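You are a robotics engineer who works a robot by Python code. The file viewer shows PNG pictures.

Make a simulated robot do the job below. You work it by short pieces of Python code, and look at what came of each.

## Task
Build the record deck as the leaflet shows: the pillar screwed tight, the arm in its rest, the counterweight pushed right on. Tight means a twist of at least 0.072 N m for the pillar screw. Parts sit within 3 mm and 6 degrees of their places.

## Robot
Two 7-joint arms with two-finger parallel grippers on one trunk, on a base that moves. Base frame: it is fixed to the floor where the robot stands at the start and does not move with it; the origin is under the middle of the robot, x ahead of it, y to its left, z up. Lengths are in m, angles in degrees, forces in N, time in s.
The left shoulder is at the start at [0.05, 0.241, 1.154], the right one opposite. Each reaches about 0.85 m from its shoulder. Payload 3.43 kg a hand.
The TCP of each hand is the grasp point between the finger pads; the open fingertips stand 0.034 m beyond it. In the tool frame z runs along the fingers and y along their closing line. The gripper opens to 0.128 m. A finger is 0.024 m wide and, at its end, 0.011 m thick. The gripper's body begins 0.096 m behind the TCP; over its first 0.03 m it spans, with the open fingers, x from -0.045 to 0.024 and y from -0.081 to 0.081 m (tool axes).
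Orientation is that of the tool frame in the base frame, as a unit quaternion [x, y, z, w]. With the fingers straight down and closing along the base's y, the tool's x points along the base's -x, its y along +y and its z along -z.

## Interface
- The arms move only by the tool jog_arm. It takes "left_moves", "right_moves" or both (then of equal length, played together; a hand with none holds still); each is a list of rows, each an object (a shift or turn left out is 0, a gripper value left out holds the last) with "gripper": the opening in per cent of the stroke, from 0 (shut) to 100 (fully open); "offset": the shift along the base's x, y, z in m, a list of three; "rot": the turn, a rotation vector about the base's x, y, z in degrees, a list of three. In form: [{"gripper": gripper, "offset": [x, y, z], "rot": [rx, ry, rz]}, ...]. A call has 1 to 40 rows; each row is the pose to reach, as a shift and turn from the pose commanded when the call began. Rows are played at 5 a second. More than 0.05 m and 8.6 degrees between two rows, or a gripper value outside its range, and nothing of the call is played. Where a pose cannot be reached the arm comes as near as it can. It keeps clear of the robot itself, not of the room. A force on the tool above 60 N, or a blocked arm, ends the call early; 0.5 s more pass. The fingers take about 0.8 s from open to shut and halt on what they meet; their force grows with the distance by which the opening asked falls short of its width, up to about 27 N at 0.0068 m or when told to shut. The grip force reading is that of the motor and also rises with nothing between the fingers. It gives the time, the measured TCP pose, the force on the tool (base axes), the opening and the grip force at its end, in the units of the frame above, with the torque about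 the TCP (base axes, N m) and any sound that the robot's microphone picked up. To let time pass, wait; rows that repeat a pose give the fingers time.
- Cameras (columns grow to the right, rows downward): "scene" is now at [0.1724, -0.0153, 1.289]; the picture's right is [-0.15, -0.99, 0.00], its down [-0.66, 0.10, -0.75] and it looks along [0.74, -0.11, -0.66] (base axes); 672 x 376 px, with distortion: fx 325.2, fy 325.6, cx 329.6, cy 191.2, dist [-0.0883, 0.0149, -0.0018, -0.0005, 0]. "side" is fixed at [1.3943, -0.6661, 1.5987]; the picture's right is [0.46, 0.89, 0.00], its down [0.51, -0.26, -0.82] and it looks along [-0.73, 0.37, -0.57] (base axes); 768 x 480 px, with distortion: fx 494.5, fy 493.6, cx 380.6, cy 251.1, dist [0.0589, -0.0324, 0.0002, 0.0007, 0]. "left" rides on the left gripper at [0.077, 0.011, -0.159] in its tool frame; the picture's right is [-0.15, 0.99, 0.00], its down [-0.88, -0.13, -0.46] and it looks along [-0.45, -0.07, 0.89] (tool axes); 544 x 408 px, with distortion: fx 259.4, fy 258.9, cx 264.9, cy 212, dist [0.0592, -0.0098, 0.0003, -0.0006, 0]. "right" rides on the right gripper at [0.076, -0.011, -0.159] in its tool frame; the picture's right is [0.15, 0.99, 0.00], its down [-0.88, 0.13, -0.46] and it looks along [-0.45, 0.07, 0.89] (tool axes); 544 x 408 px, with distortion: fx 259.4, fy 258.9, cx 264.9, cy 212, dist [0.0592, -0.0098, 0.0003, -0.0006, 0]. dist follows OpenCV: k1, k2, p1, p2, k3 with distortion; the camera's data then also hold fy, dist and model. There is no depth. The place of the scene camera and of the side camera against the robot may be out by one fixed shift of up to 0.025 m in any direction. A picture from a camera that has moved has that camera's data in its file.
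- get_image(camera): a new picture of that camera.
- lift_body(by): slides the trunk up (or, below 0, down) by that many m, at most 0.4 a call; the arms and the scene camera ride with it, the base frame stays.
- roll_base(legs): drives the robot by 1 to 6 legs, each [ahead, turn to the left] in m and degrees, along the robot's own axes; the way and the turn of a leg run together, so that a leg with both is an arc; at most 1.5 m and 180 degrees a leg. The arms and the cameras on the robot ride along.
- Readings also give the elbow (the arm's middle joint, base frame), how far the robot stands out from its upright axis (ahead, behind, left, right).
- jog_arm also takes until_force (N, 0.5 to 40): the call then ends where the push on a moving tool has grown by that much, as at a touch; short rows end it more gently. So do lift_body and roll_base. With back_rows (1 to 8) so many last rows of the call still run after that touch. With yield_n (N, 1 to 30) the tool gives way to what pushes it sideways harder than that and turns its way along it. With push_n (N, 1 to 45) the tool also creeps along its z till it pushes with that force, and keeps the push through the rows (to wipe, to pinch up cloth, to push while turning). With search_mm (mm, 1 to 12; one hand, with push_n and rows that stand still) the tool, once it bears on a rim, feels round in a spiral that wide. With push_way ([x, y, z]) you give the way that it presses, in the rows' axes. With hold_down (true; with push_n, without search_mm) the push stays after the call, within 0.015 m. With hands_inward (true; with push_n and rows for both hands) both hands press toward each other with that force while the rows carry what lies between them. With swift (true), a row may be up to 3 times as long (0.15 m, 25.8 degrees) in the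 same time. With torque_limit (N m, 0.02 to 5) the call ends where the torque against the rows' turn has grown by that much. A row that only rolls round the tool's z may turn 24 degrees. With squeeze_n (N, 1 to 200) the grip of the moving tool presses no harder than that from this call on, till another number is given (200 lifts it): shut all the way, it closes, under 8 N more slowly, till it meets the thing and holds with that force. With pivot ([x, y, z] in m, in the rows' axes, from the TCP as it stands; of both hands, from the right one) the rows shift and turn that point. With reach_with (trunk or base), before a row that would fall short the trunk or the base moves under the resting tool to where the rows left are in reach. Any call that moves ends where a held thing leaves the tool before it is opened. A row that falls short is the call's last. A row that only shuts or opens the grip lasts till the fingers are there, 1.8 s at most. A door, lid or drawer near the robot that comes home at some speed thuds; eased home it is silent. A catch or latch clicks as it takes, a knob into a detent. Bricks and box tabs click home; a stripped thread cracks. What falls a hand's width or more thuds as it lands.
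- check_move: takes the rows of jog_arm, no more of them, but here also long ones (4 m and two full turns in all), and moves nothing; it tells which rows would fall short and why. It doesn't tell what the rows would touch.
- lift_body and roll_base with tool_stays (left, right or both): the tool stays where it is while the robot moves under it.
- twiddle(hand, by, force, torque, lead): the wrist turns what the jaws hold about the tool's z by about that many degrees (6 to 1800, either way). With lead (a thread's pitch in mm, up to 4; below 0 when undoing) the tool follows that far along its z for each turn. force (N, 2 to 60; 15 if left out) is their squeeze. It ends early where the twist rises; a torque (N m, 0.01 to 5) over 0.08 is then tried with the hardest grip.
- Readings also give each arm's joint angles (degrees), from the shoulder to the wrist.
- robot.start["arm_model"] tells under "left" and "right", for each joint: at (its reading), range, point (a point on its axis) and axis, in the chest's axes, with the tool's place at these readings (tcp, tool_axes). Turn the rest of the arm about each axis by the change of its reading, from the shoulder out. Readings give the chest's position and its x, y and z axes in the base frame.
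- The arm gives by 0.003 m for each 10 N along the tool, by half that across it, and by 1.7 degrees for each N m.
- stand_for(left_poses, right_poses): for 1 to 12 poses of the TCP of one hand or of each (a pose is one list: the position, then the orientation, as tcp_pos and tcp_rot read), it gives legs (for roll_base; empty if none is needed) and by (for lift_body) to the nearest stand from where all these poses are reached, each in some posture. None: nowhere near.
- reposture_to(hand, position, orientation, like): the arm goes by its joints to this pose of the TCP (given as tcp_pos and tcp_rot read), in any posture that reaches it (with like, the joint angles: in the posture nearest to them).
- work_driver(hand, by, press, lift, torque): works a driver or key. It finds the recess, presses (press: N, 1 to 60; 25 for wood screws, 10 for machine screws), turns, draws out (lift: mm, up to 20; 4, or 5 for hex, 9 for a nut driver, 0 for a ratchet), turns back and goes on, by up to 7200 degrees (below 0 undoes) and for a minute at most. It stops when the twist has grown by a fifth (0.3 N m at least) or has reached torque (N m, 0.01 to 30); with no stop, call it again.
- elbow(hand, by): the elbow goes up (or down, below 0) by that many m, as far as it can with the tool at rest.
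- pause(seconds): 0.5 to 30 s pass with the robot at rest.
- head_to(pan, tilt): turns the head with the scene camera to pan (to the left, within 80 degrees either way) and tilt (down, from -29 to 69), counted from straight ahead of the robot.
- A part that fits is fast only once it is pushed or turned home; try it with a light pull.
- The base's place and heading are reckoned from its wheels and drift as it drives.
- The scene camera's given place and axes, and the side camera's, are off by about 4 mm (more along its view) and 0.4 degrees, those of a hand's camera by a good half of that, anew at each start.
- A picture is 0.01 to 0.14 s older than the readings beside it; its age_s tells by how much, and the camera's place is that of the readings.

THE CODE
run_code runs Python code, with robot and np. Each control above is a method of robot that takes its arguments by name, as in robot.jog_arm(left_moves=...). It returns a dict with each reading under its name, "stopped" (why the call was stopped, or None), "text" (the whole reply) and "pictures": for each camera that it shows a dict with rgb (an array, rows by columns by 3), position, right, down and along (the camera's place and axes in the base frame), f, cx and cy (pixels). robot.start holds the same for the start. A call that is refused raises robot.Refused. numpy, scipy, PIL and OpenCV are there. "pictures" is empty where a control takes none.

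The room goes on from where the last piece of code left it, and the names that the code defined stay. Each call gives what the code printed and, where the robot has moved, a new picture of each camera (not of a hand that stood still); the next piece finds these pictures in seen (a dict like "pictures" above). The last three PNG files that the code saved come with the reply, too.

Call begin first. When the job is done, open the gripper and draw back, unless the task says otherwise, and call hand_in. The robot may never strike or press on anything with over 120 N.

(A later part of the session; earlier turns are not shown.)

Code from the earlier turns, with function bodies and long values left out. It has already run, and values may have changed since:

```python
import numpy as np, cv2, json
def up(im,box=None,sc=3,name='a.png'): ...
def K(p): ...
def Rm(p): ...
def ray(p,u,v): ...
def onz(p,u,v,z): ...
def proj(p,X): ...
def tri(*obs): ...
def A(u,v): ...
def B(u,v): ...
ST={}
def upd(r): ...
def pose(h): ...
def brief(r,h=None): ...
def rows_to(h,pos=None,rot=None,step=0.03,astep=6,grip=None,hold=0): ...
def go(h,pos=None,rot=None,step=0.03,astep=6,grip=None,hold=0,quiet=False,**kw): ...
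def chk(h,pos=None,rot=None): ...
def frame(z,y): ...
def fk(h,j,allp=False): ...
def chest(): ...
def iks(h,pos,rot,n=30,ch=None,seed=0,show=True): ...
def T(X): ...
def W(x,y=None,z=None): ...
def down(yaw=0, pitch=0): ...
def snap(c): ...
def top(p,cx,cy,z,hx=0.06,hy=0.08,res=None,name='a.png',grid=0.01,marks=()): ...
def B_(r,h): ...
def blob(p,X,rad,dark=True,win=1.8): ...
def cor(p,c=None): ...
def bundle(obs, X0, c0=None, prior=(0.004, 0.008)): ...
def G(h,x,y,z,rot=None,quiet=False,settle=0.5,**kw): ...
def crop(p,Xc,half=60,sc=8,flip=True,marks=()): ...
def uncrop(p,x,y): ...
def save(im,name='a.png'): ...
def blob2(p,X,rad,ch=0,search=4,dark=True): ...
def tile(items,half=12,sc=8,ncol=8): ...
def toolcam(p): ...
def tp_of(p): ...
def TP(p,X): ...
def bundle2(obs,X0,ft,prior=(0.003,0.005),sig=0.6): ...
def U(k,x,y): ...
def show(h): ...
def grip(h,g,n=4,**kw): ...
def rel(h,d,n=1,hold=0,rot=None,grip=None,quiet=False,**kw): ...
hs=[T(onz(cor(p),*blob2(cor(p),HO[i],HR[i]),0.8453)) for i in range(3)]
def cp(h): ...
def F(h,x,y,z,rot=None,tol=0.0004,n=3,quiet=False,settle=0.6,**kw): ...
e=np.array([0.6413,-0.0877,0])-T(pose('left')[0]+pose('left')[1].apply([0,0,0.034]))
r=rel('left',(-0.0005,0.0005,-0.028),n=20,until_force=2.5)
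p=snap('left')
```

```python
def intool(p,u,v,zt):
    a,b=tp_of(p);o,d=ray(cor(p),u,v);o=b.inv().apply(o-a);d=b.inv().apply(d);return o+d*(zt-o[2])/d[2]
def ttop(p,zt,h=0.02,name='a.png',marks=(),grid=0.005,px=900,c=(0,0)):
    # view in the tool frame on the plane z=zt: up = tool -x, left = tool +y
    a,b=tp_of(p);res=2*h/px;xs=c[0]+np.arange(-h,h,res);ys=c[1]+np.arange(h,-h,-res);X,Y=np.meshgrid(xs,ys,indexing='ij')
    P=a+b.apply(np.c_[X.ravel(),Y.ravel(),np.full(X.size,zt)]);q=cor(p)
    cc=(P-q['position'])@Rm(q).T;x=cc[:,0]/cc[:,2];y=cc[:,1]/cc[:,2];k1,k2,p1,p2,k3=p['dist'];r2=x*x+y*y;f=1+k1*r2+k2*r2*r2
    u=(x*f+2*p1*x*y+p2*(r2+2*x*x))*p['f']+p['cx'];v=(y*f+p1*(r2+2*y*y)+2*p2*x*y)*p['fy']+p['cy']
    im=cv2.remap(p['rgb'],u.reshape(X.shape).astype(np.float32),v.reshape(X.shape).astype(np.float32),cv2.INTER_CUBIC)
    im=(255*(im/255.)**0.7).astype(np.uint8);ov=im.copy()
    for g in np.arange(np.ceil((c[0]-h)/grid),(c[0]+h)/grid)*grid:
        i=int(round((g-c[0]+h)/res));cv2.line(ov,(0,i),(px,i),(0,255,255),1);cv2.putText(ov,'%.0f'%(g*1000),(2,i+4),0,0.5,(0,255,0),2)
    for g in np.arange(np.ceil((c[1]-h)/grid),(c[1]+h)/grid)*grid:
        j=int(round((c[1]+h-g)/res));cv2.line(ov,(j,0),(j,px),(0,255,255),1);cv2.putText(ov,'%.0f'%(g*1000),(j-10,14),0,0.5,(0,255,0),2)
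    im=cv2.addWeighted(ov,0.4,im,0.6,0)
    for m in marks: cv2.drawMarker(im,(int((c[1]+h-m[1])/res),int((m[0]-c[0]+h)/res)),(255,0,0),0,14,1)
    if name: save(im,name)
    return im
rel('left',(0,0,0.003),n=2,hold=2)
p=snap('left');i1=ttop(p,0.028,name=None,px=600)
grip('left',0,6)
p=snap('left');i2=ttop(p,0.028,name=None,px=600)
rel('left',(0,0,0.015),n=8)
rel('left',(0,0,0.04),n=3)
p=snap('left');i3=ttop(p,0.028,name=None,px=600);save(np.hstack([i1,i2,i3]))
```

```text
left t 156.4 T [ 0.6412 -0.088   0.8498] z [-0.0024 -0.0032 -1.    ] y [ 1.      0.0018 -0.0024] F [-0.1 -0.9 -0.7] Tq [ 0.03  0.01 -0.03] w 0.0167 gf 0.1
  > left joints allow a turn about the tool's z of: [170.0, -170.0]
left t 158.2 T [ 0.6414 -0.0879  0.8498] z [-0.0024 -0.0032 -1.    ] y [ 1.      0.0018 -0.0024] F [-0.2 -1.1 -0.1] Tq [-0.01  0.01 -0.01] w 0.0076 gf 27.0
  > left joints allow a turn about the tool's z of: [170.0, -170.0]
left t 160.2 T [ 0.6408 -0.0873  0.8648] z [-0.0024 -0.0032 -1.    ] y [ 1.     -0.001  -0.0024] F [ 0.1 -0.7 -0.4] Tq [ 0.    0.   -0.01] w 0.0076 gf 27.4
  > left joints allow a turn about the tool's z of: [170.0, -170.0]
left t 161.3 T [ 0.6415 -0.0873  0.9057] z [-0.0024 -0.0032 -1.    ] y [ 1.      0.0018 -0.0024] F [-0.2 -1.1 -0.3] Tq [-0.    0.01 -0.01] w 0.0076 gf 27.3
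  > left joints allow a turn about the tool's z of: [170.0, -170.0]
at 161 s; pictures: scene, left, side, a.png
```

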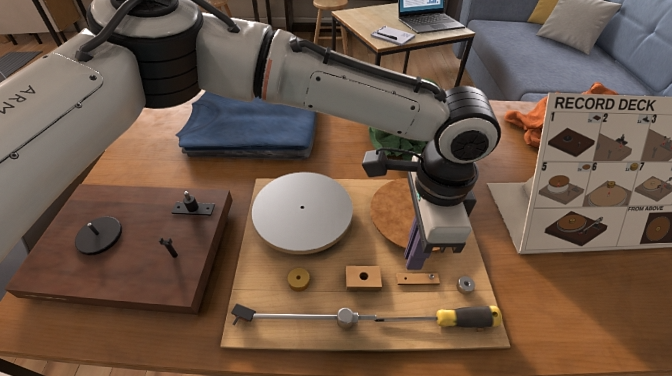

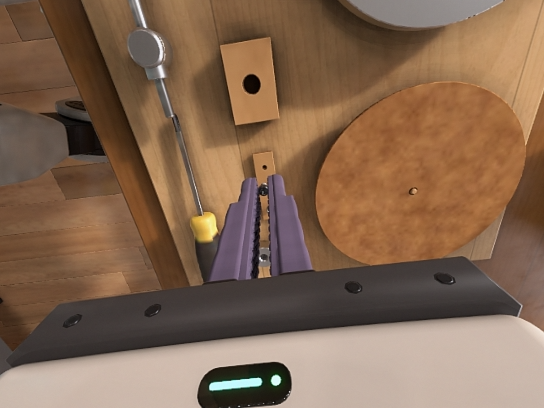

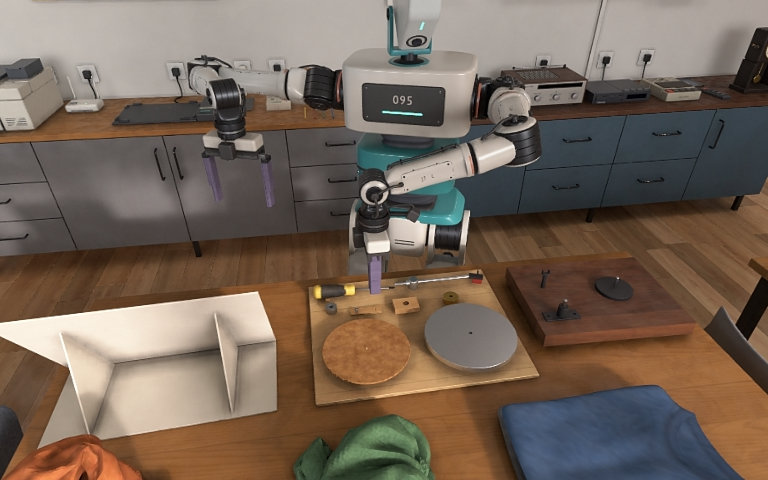

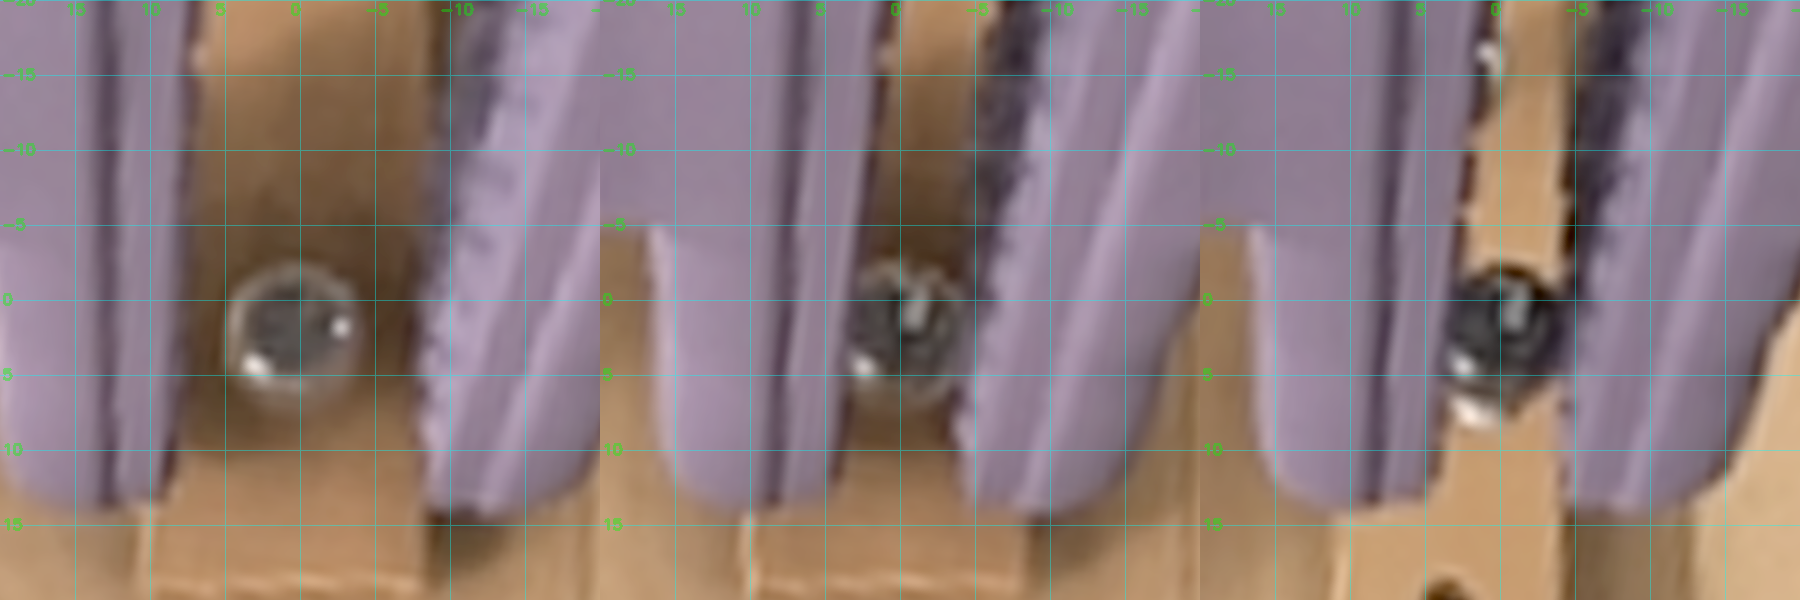

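```python
G('left',0.70,0.10,0.98,down(-90),quiet=True)
G('left',0.771,0.344,0.96,down(-92),quiet=True)
G('left',0.771,0.344,0.925,down(-92),settle=1,step=0.015)
p=snap('left');a,b=tp_of(p);print(T(a),T(b.as_matrix()[:,2]))
zt=(T(a)[2]+T(pose('left')[0])[2])/2-0.8483;print(zt)
i1=ttop(p,zt,h=0.04,name=None,px=800);i2=ttop(p,0.028,name=None,px=800);save(np.hstack([i1,i2]))
top(cor(p),0.769,0.315,0.8483,0.04,0.06,name='b.png',marks=hs)
```

```text
left t 168.3 T [0.7707 0.3465 0.9261] z [ 0.0004 -0.0028 -1.    ] y [ 0.9993 -0.0381  0.0005] F [0.4 0.4 0. ] Tq [ 0.01 -0.01 -0.01] w 0.0076 gf 26.7
[0.7703 0.3454 0.9256] [ 0.0003 -0.0044 -1.    ]
0.07756119760663682
at 168 s; pictures: scene, left, side, a.png, b.png
```

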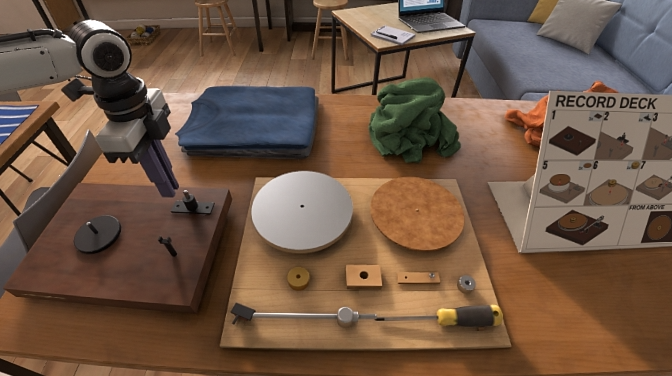

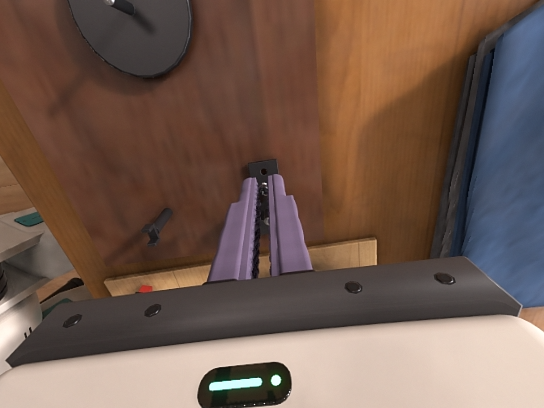

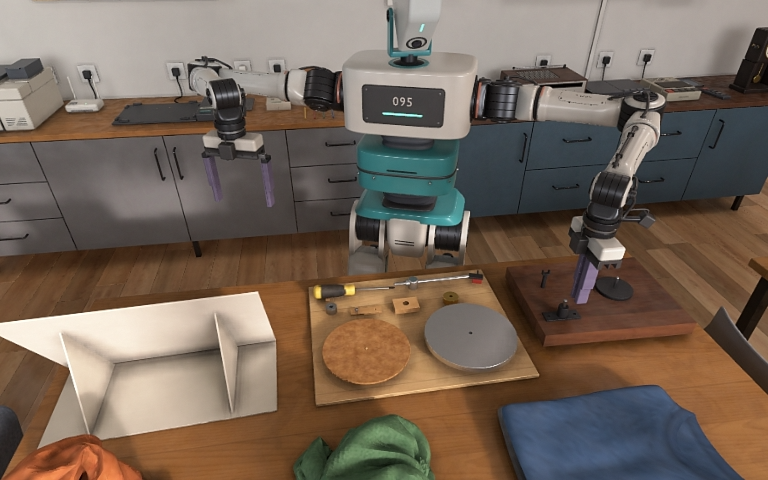

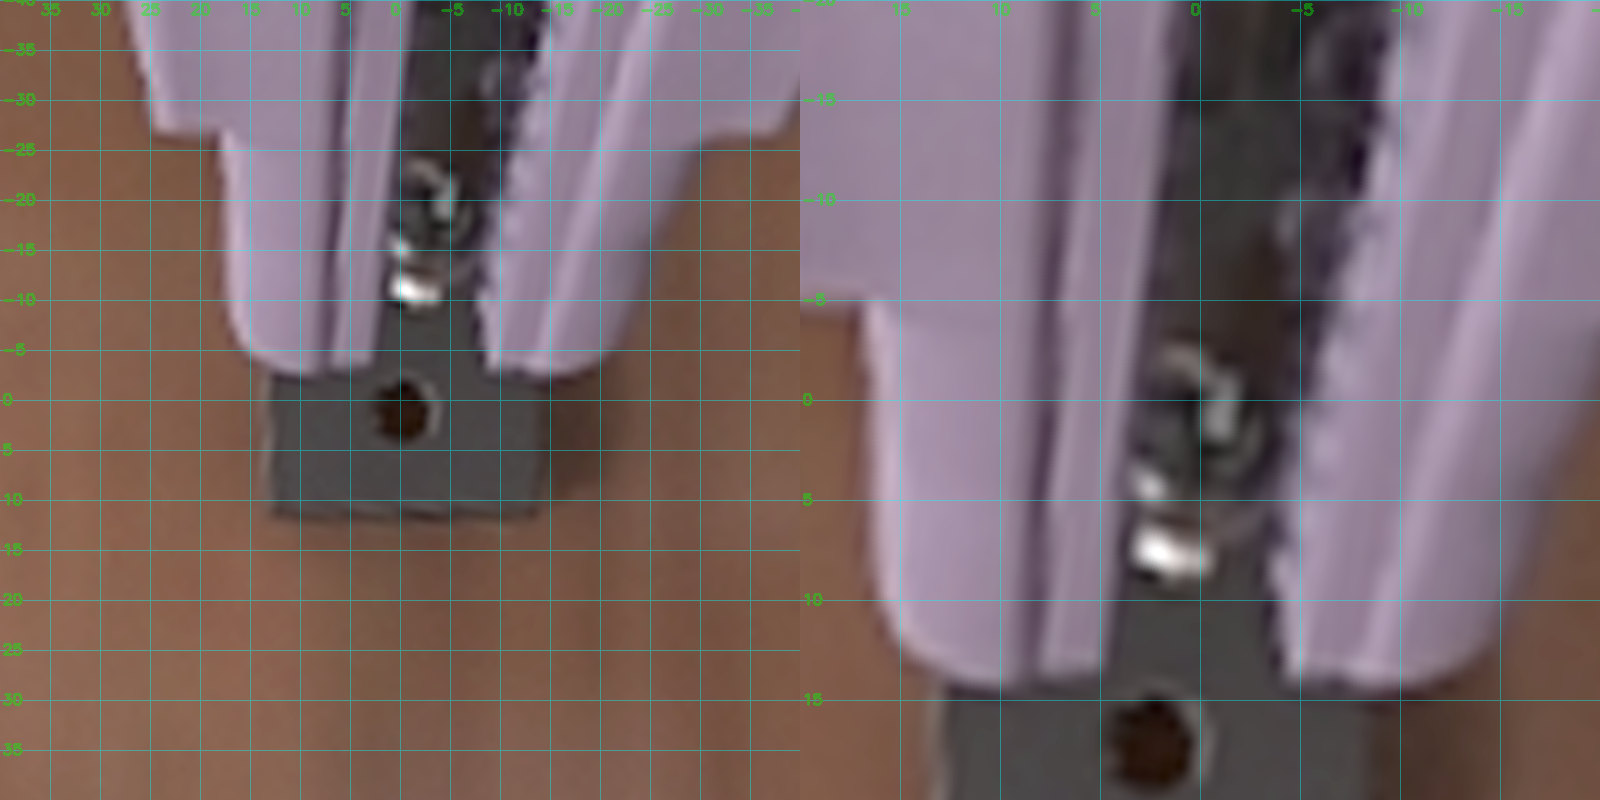

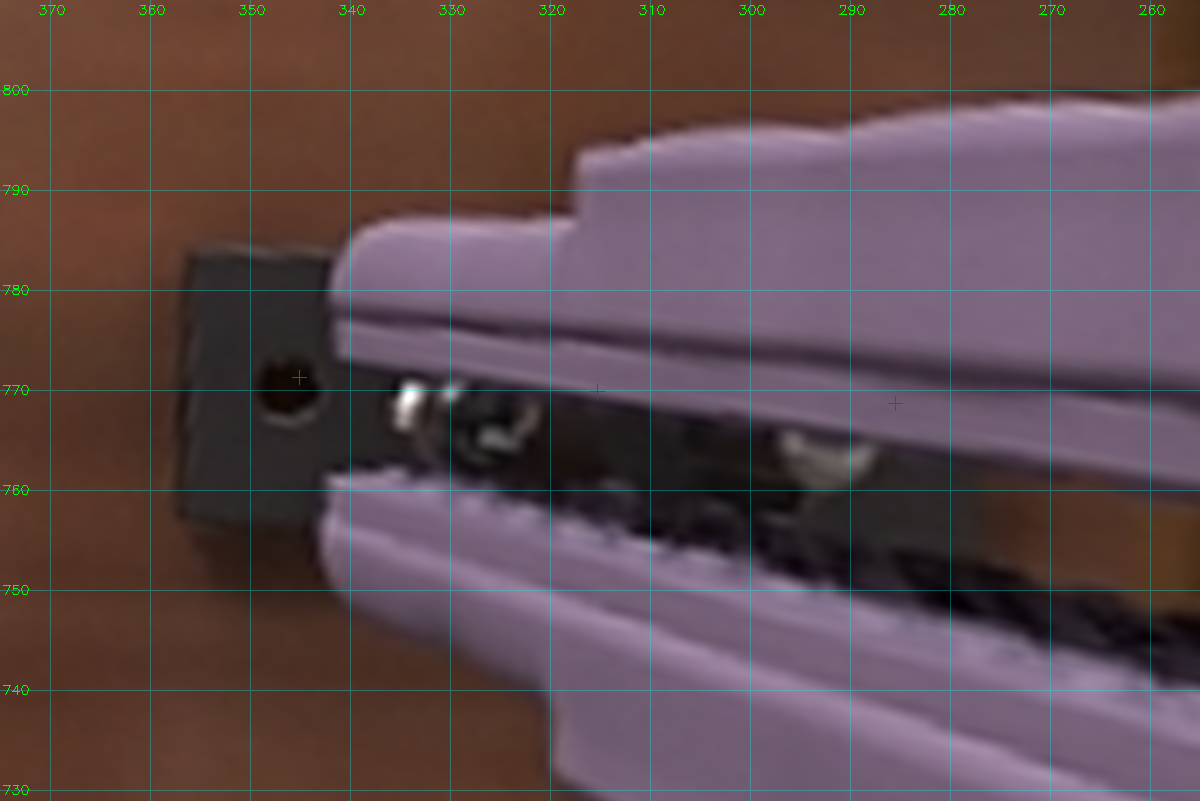

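```python
def zavg(h,p): return (T(tp_of(p)[0])[2]+T(pose(h)[0])[2])/2
rel('left',(-0.0002,-0.0002,-0.027),n=9,hold=3)
p=snap('left');a,b=tp_of(p);print(T(a),T(b.as_matrix()[:,2]))
zt=zavg('left',p)-0.8483;print(zt)
i1=ttop(p,zt,name=None,px=800);i2=ttop(p,0.042,name=None,px=800);save(np.hstack([i1,i2]))
```

```text
left t 170.7 T [0.7683 0.3452 0.8984] z [ 0.0004 -0.0028 -1.    ] y [ 0.9993 -0.0381  0.0005] F [-0.1 -0.7  0.7] Tq [-0.01 -0.    0.  ] w 0.0076 gf 27.4
  > left joints allow a turn about the tool's z of: [120.0, -220.0]
[0.7688 0.3454 0.8986] [ 0.0003 -0.0046 -1.    ]
0.05021969412142124
at 171 s; pictures: scene, left, side, a.png
```

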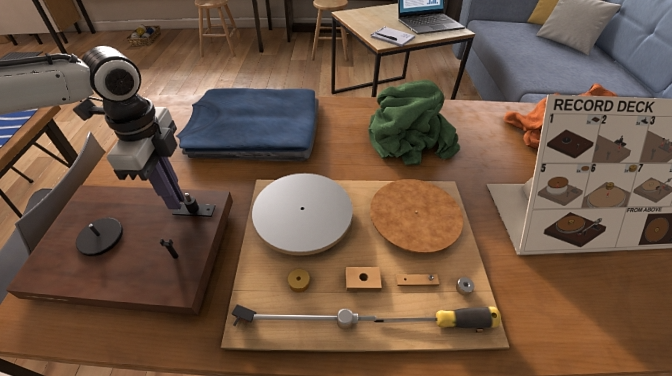

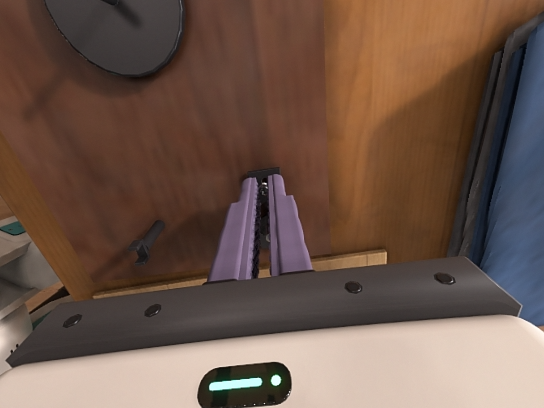

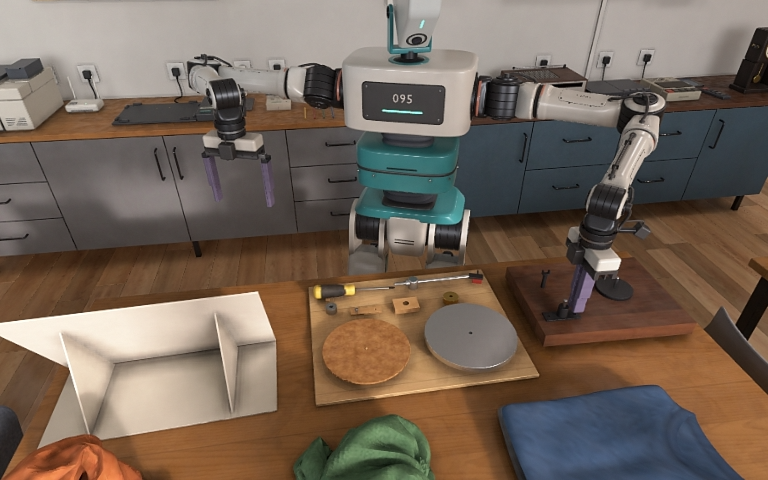

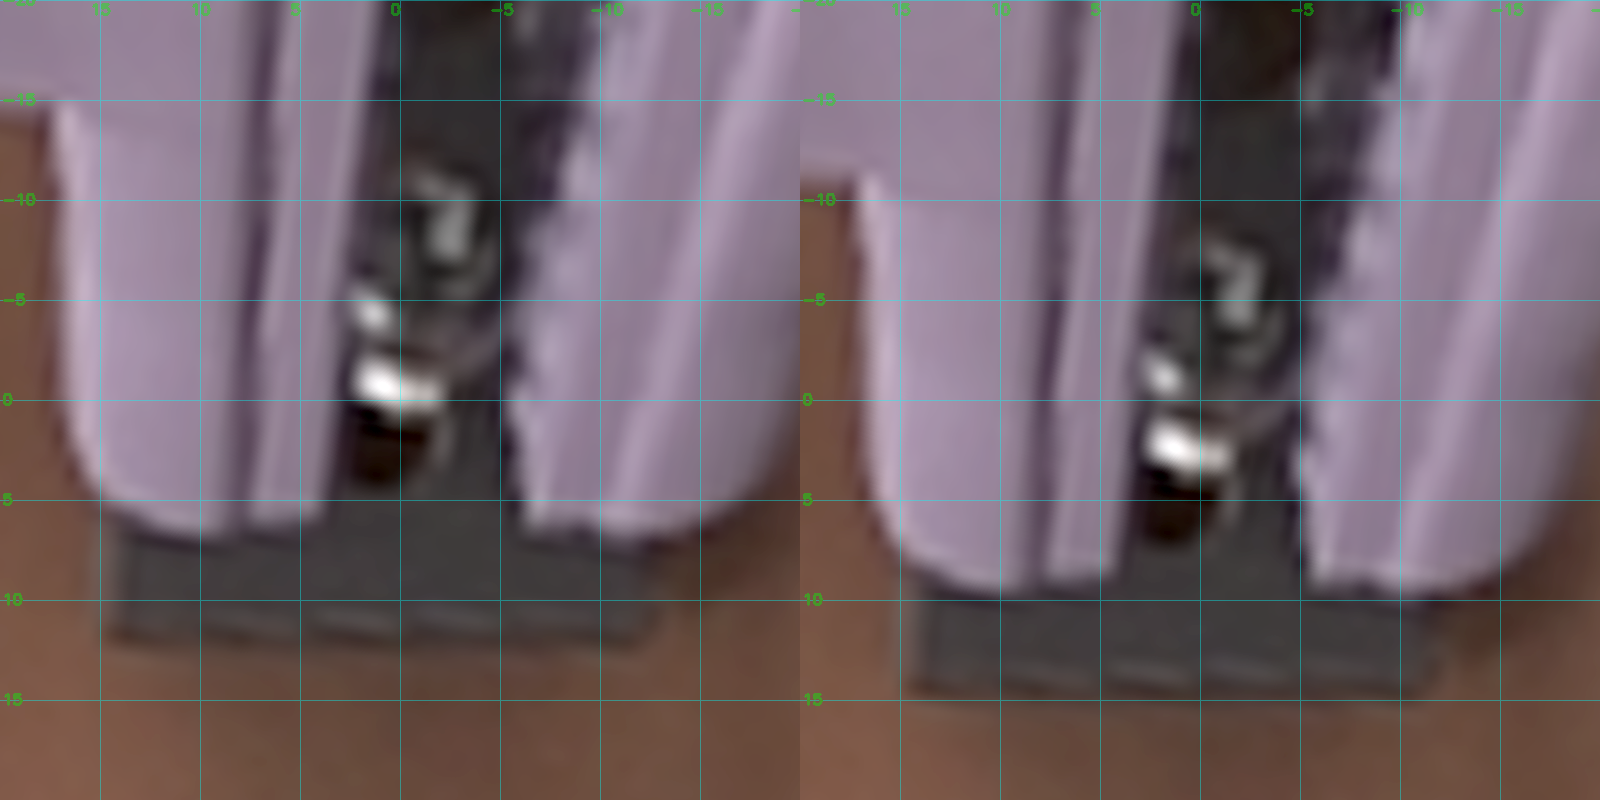

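```python
rel('left',(0.0006,0,-0.002),n=2,hold=1,quiet=True)
r=rel('left',(0,0,-0.016),n=16,until_force=2.5)
p=snap('left');a,b=tp_of(p);print(T(a),T(b.as_matrix()[:,2]))
zt=zavg('left',p)-0.8483;print(zt)
i1=ttop(p,zt,name=None,px=800);i2=ttop(p,0.028,name=None,px=800);save(np.hstack([i1,i2]))
```

```text
left t 174.4 T [0.7717 0.3451 0.8867] z [ 0.0004 -0.0028 -1.    ] y [ 0.9992 -0.0398  0.0005] F [-0.2  0.3  0.8] Tq [-0.    0.01  0.01] w 0.0076 gf 26.8
STOPPED stopped in row 11 (left hand): the force on the tool changed by as much as was asked; the commanded pose now lies on the row's line, as far along as the tool got
  > left joints allow a turn about the tool's z of: [120.0, -220.0]
  > stopped in row 11 (left hand): the force on the tool changed by as much as was asked; the commanded pose now lies on the row's line, as far along as the tool got
[0.7711 0.345  0.8871] [-0.0004 -0.0045 -1.    ]
0.03857848994347013
at 174 s; pictures: scene, left, side, a.png
```

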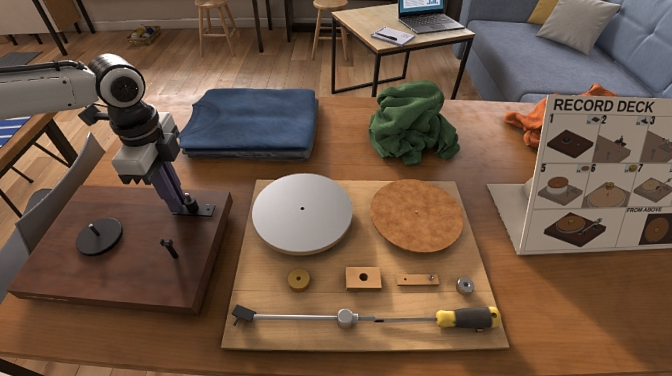

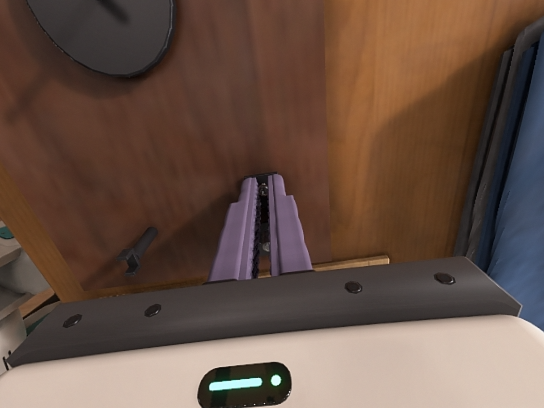

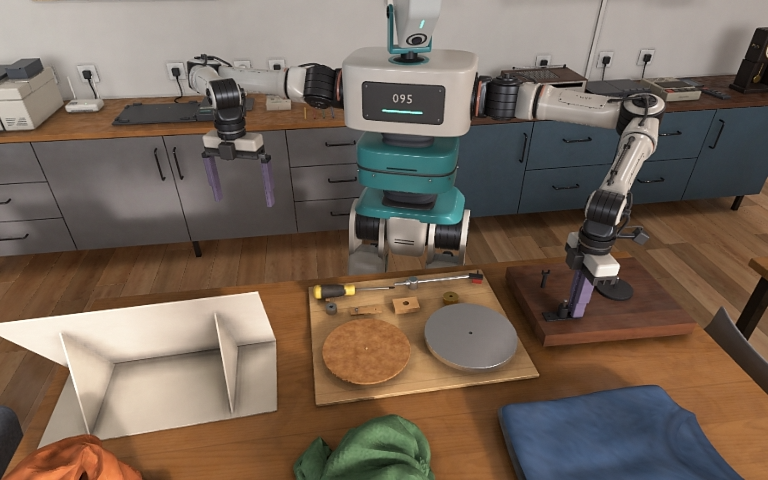

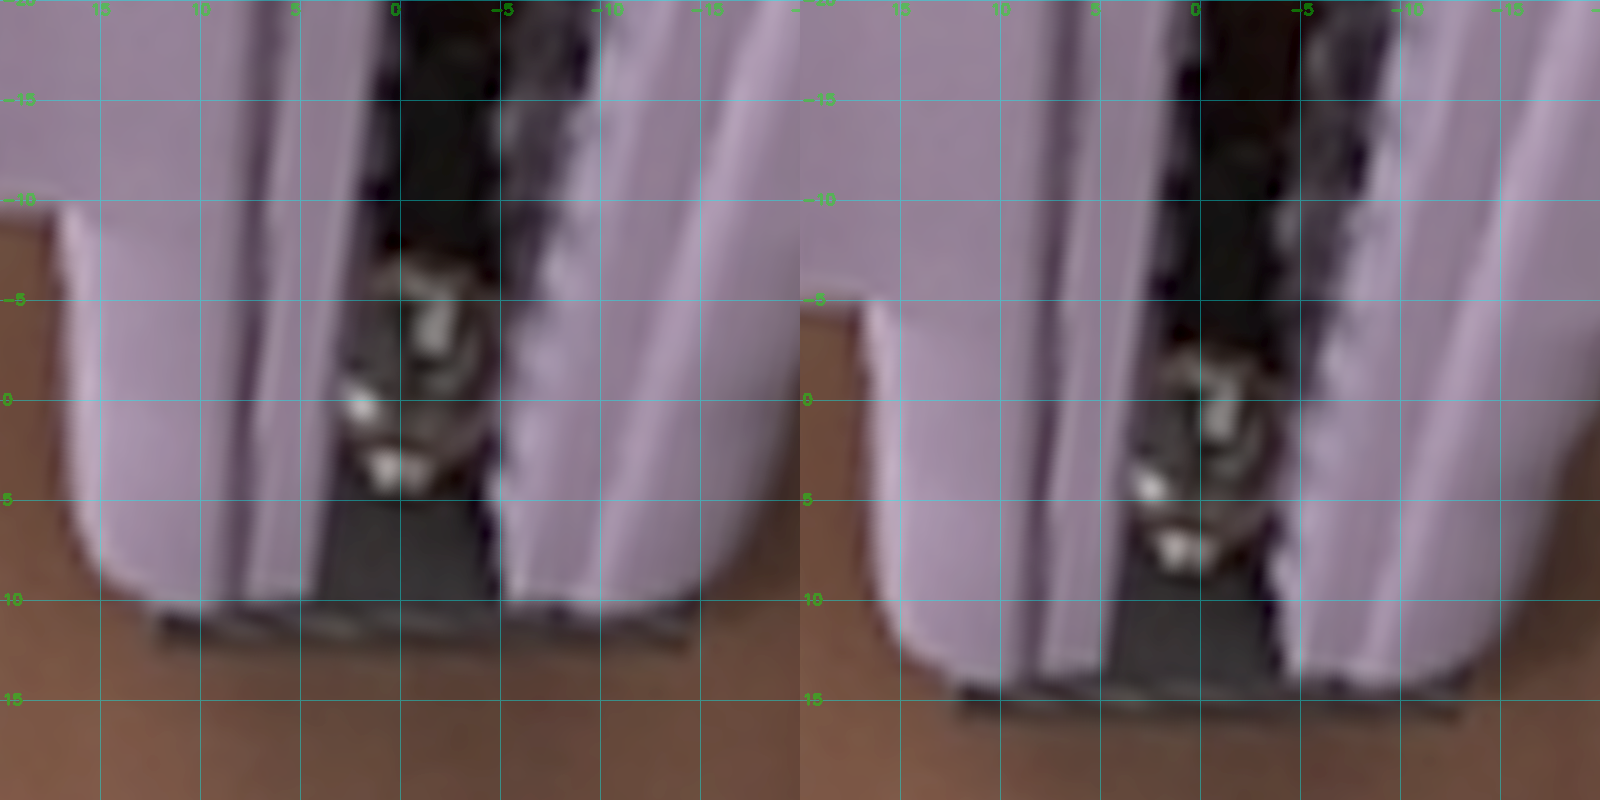

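```python
rel('left',(-0.0008,0,0),n=1,hold=2)
p=snap('left');zt=zavg('left',p)-0.8483;print(zt,T(tp_of(p)[0]));i1=ttop(p,zt,name=None,px=800)
r=rel('left',(0,0,-0.005),n=6,until_force=4)
p=snap('left');zt=zavg('left',p)-0.8483;print(zt,T(tp_of(p)[0]));i2=ttop(p,zt,name=None,px=800);save(np.hstack([i1,i2]))
```

```text
left t 175.0 T [0.7707 0.3448 0.8879] z [ 0.0004 -0.0028 -1.    ] y [ 0.9993 -0.0381  0.0005] F [ 0.1  0.7 -0.5] Tq [0.02 0.04 0.02] w 0.0076 gf 26.8
  > left joints allow a turn about the tool's z of: [120.0, -220.0]
0.03915263689491155 [0.7713 0.3454 0.887 ]
left t 176.6 T [0.7698 0.3448 0.8853] z [ 0.0004 -0.0028 -1.    ] y [ 0.9993 -0.0381  0.0005] F [-0.1  0.8  0.4] Tq [ 0.01  0.03 -0.04] w 0.0076 gf 26.8
STOPPED stopped in row 5 (left hand): the force on the tool changed by as much as was asked; the commanded pose now lies on the row's line, as far along as the tool got
  > left joints allow a turn about the tool's z of: [120.0, -220.0]
  > stopped in row 5 (left hand): the force on the tool changed by as much as was asked; the commanded pose now lies on the row's line, as far along as the tool got
0.03697649966758765 [0.7694 0.3452 0.8853]
at 177 s; pictures: scene, side, a.png
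```

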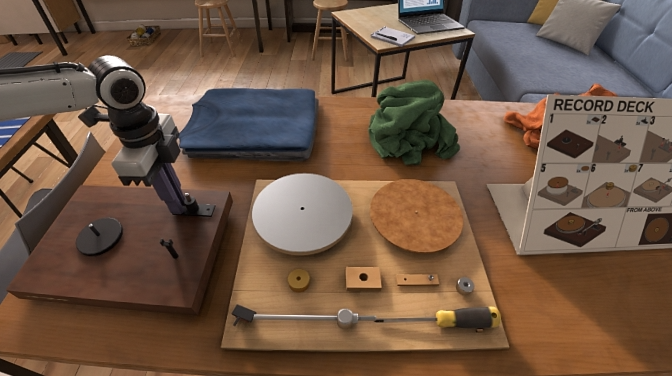

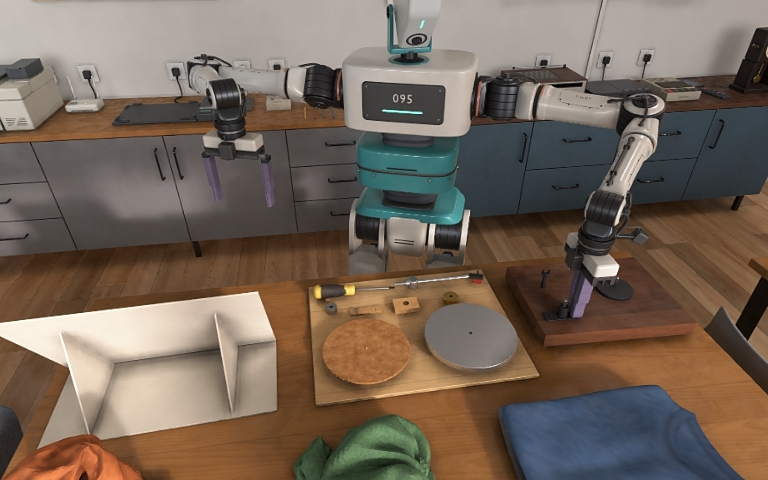

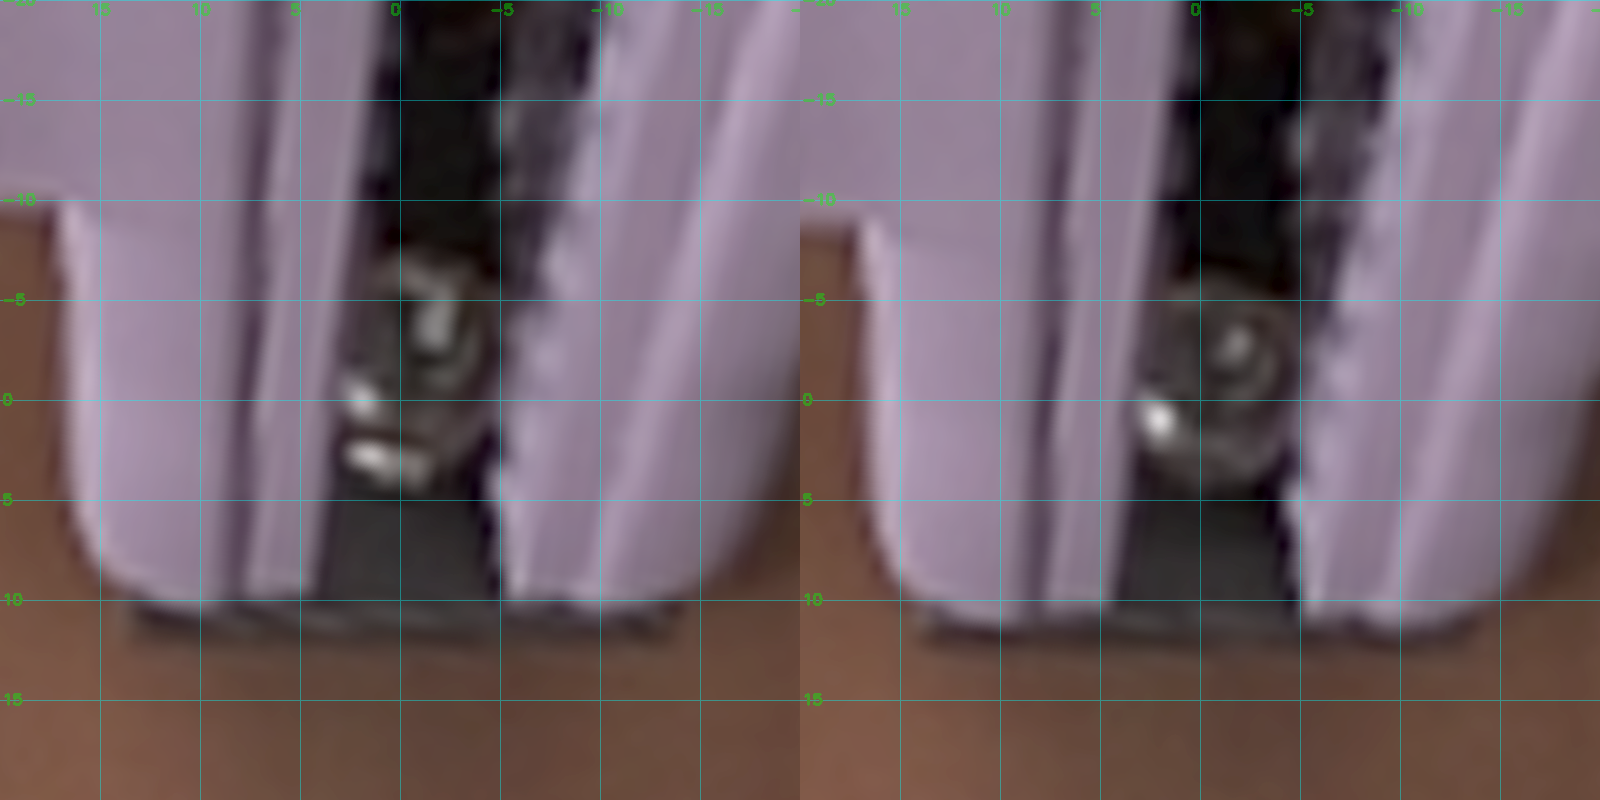

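```python
grip('left',13,4)
p=snap('left');i1=ttop(p,0.028,name=None,px=800)
rel('left',(0,0.002,0.02),n=6,quiet=True)
rel('left',(0,0.0,0.03),n=3,quiet=True)
G('left',0.745,0.315,0.945,down(0,35),grip=60)
p=snap('left');PS1=p;i2=crop(p,W(0.77,0.315,0.853),50,8);save(np.hstack([i1,i2]))
```

```text
left t 178.0 T [0.7698 0.3441 0.8856] z [ 0.0004 -0.0028 -1.    ] y [ 0.9993 -0.0381  0.0005] F [-0.2  0.5  0.2] Tq [-0.02 -0.03  0.02] w 0.0169 gf 0.2
  > left joints allow a turn about the tool's z of: [120.0, -220.0]
left t 184.9 T [0.7441 0.3164 0.944 ] z [ 0.5766  0.0021 -0.817 ] y [-0.0027  1.      0.0006] F [ 0.9 -1.1 -0.3] Tq [ 0.01  0.03 -0.01] w 0.077 gf 0.1
at 185 s; pictures: scene, left, side, a.png
```

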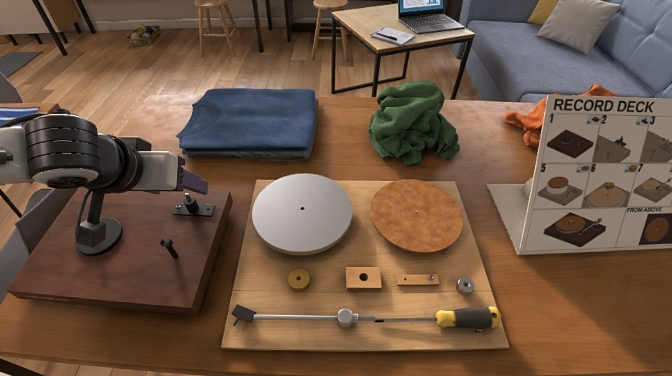

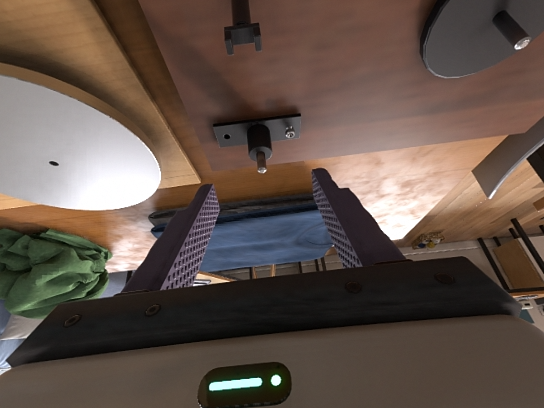

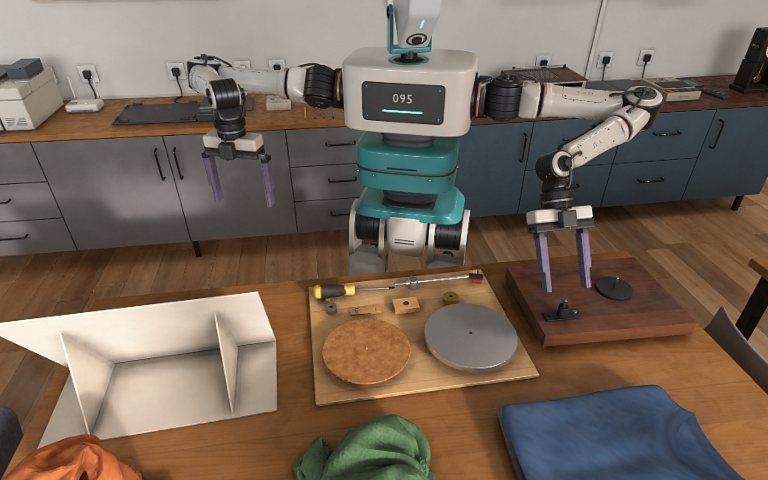

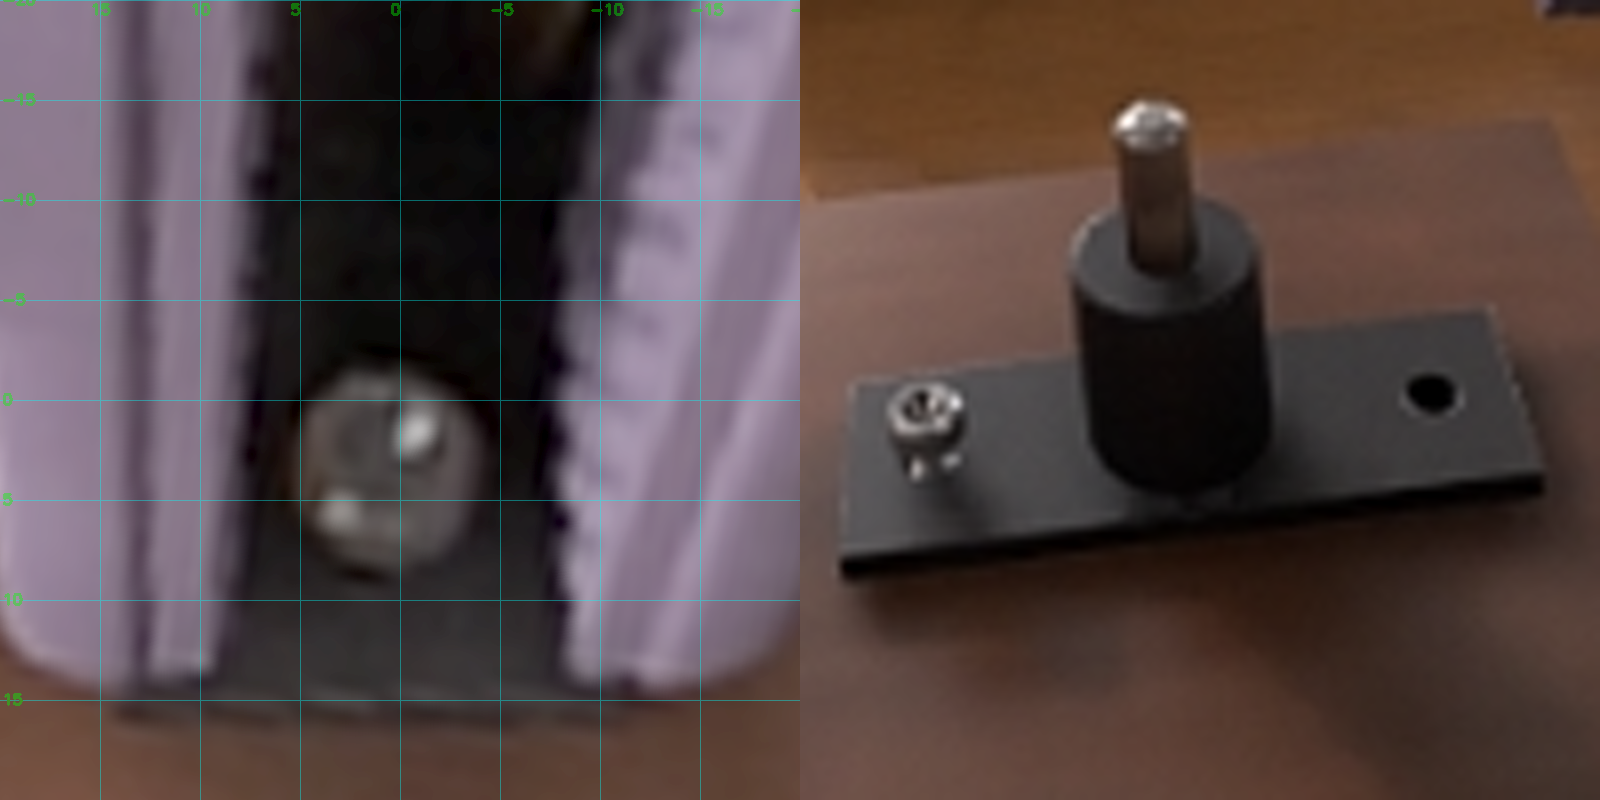

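```python
G('left',0.70,0.20,1.0,down(-30),quiet=True,grip=13)
G('left',0.641,-0.132,0.93,down(-90),quiet=True)
G('left',0.641,-0.132,0.870,down(-90),step=0.012,settle=1)
p=snap('left');zt=zavg('left',p)-0.8210;print(zt);ttop(p,zt,px=800)
```

```text
left t 193.3 T [ 0.6424 -0.1305  0.868 ] z [ 0.0028  0.0004 -1.    ] y [1.     0.0035 0.0028] F [-0.2  0.3  0.5] Tq [0.01 0.01 0.02] w 0.0162 gf 0.0
0.04689967555494068
at 193 s; pictures: scene, left, side, a.png
```

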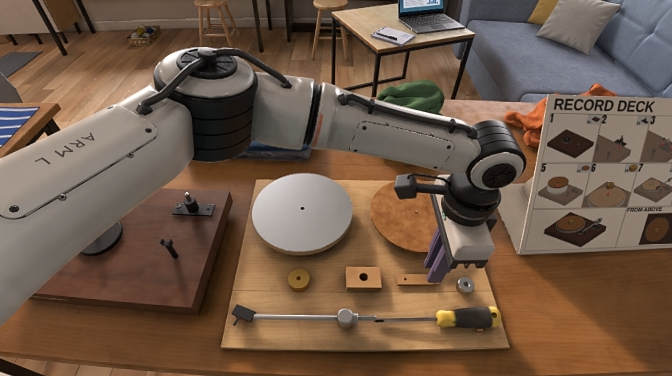

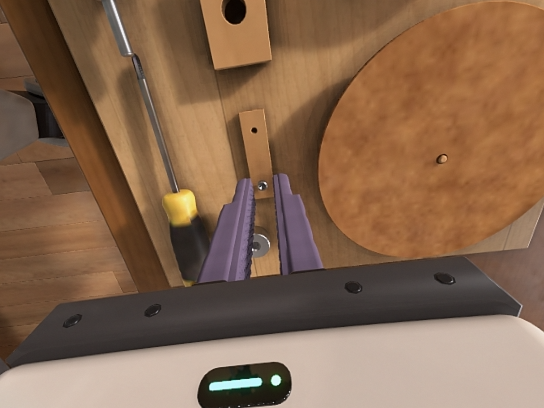

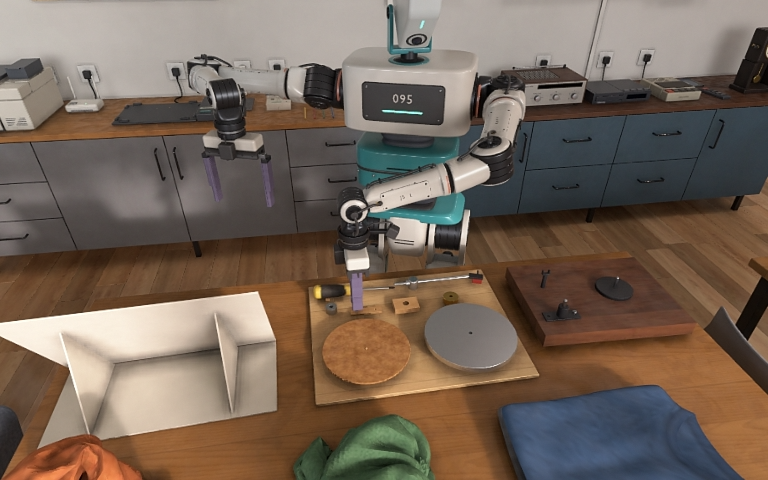

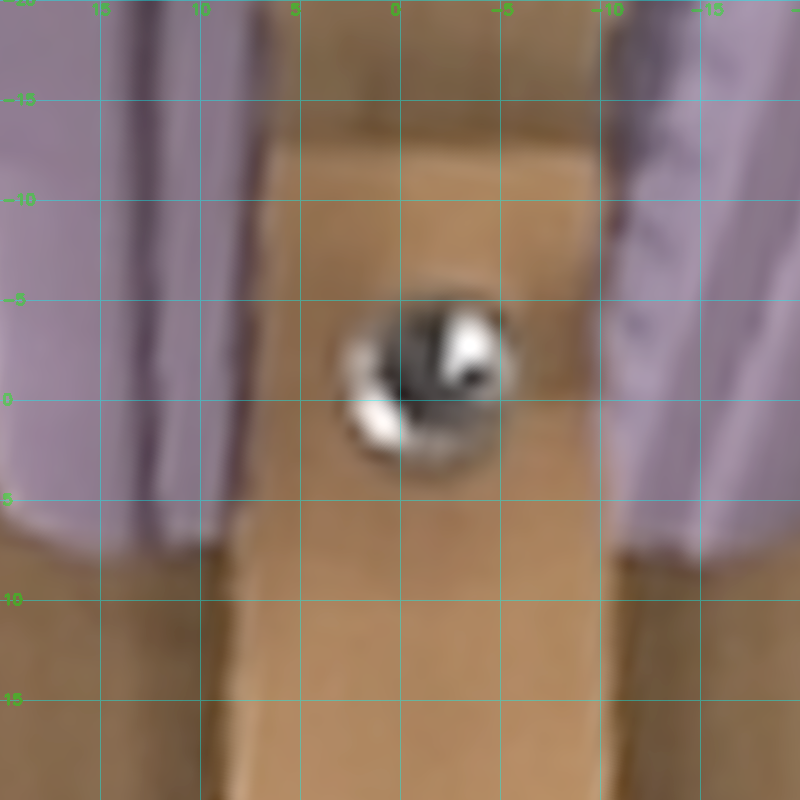

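```python
rel('left',(-0.0016,-0.0014,-0.008),n=4,hold=1,quiet=True)
r=rel('left',(0,0,-0.018),n=14,until_force=2.5)
p=snap('left');print(T(tp_of(p)[0]));i1=ttop(p,0.025,name=None,px=800)
rel('left',(0,0,0.0025),n=2,hold=2)
p=snap('left');print(T(tp_of(p)[0]));i2=ttop(p,0.028,name=None,px=800);save(np.hstack([i1,i2]))
```

```text
left t 197.3 T [ 0.6405 -0.1321  0.8469] z [ 0.0016 -0.0012 -1.    ] y [ 1.     -0.001   0.0016] F [0.4 1.  1. ] Tq [ 0.03 -0.01  0.03] w 0.0162 gf 0.1
STOPPED stopped in row 12 (left hand): the force on the tool changed by as much as was asked; the commanded pose now lies on the row's line, as far along as the tool got
  > left joints allow a turn about the tool's z of: [170.0, -170.0]
  > stopped in row 12 (left hand): the force on the tool changed by as much as was asked; the commanded pose now lies on the row's line, as far along as the tool got
[ 0.6393 -0.133   0.8471]
left t 198.2 T [ 0.6396 -0.1322  0.8502] z [ 0.0012  0.0016 -1.    ] y [1.     0.0035 0.0012] F [ 0.5 -0.2 -0.3] Tq [-0.02  0.03  0.  ] w 0.0162 gf 0.1
  > left joints allow a turn about the tool's z of: [170.0, -170.0]
[ 0.6406 -0.1324  0.8511]
at 198 s; pictures: scene, left, side, a.png
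```

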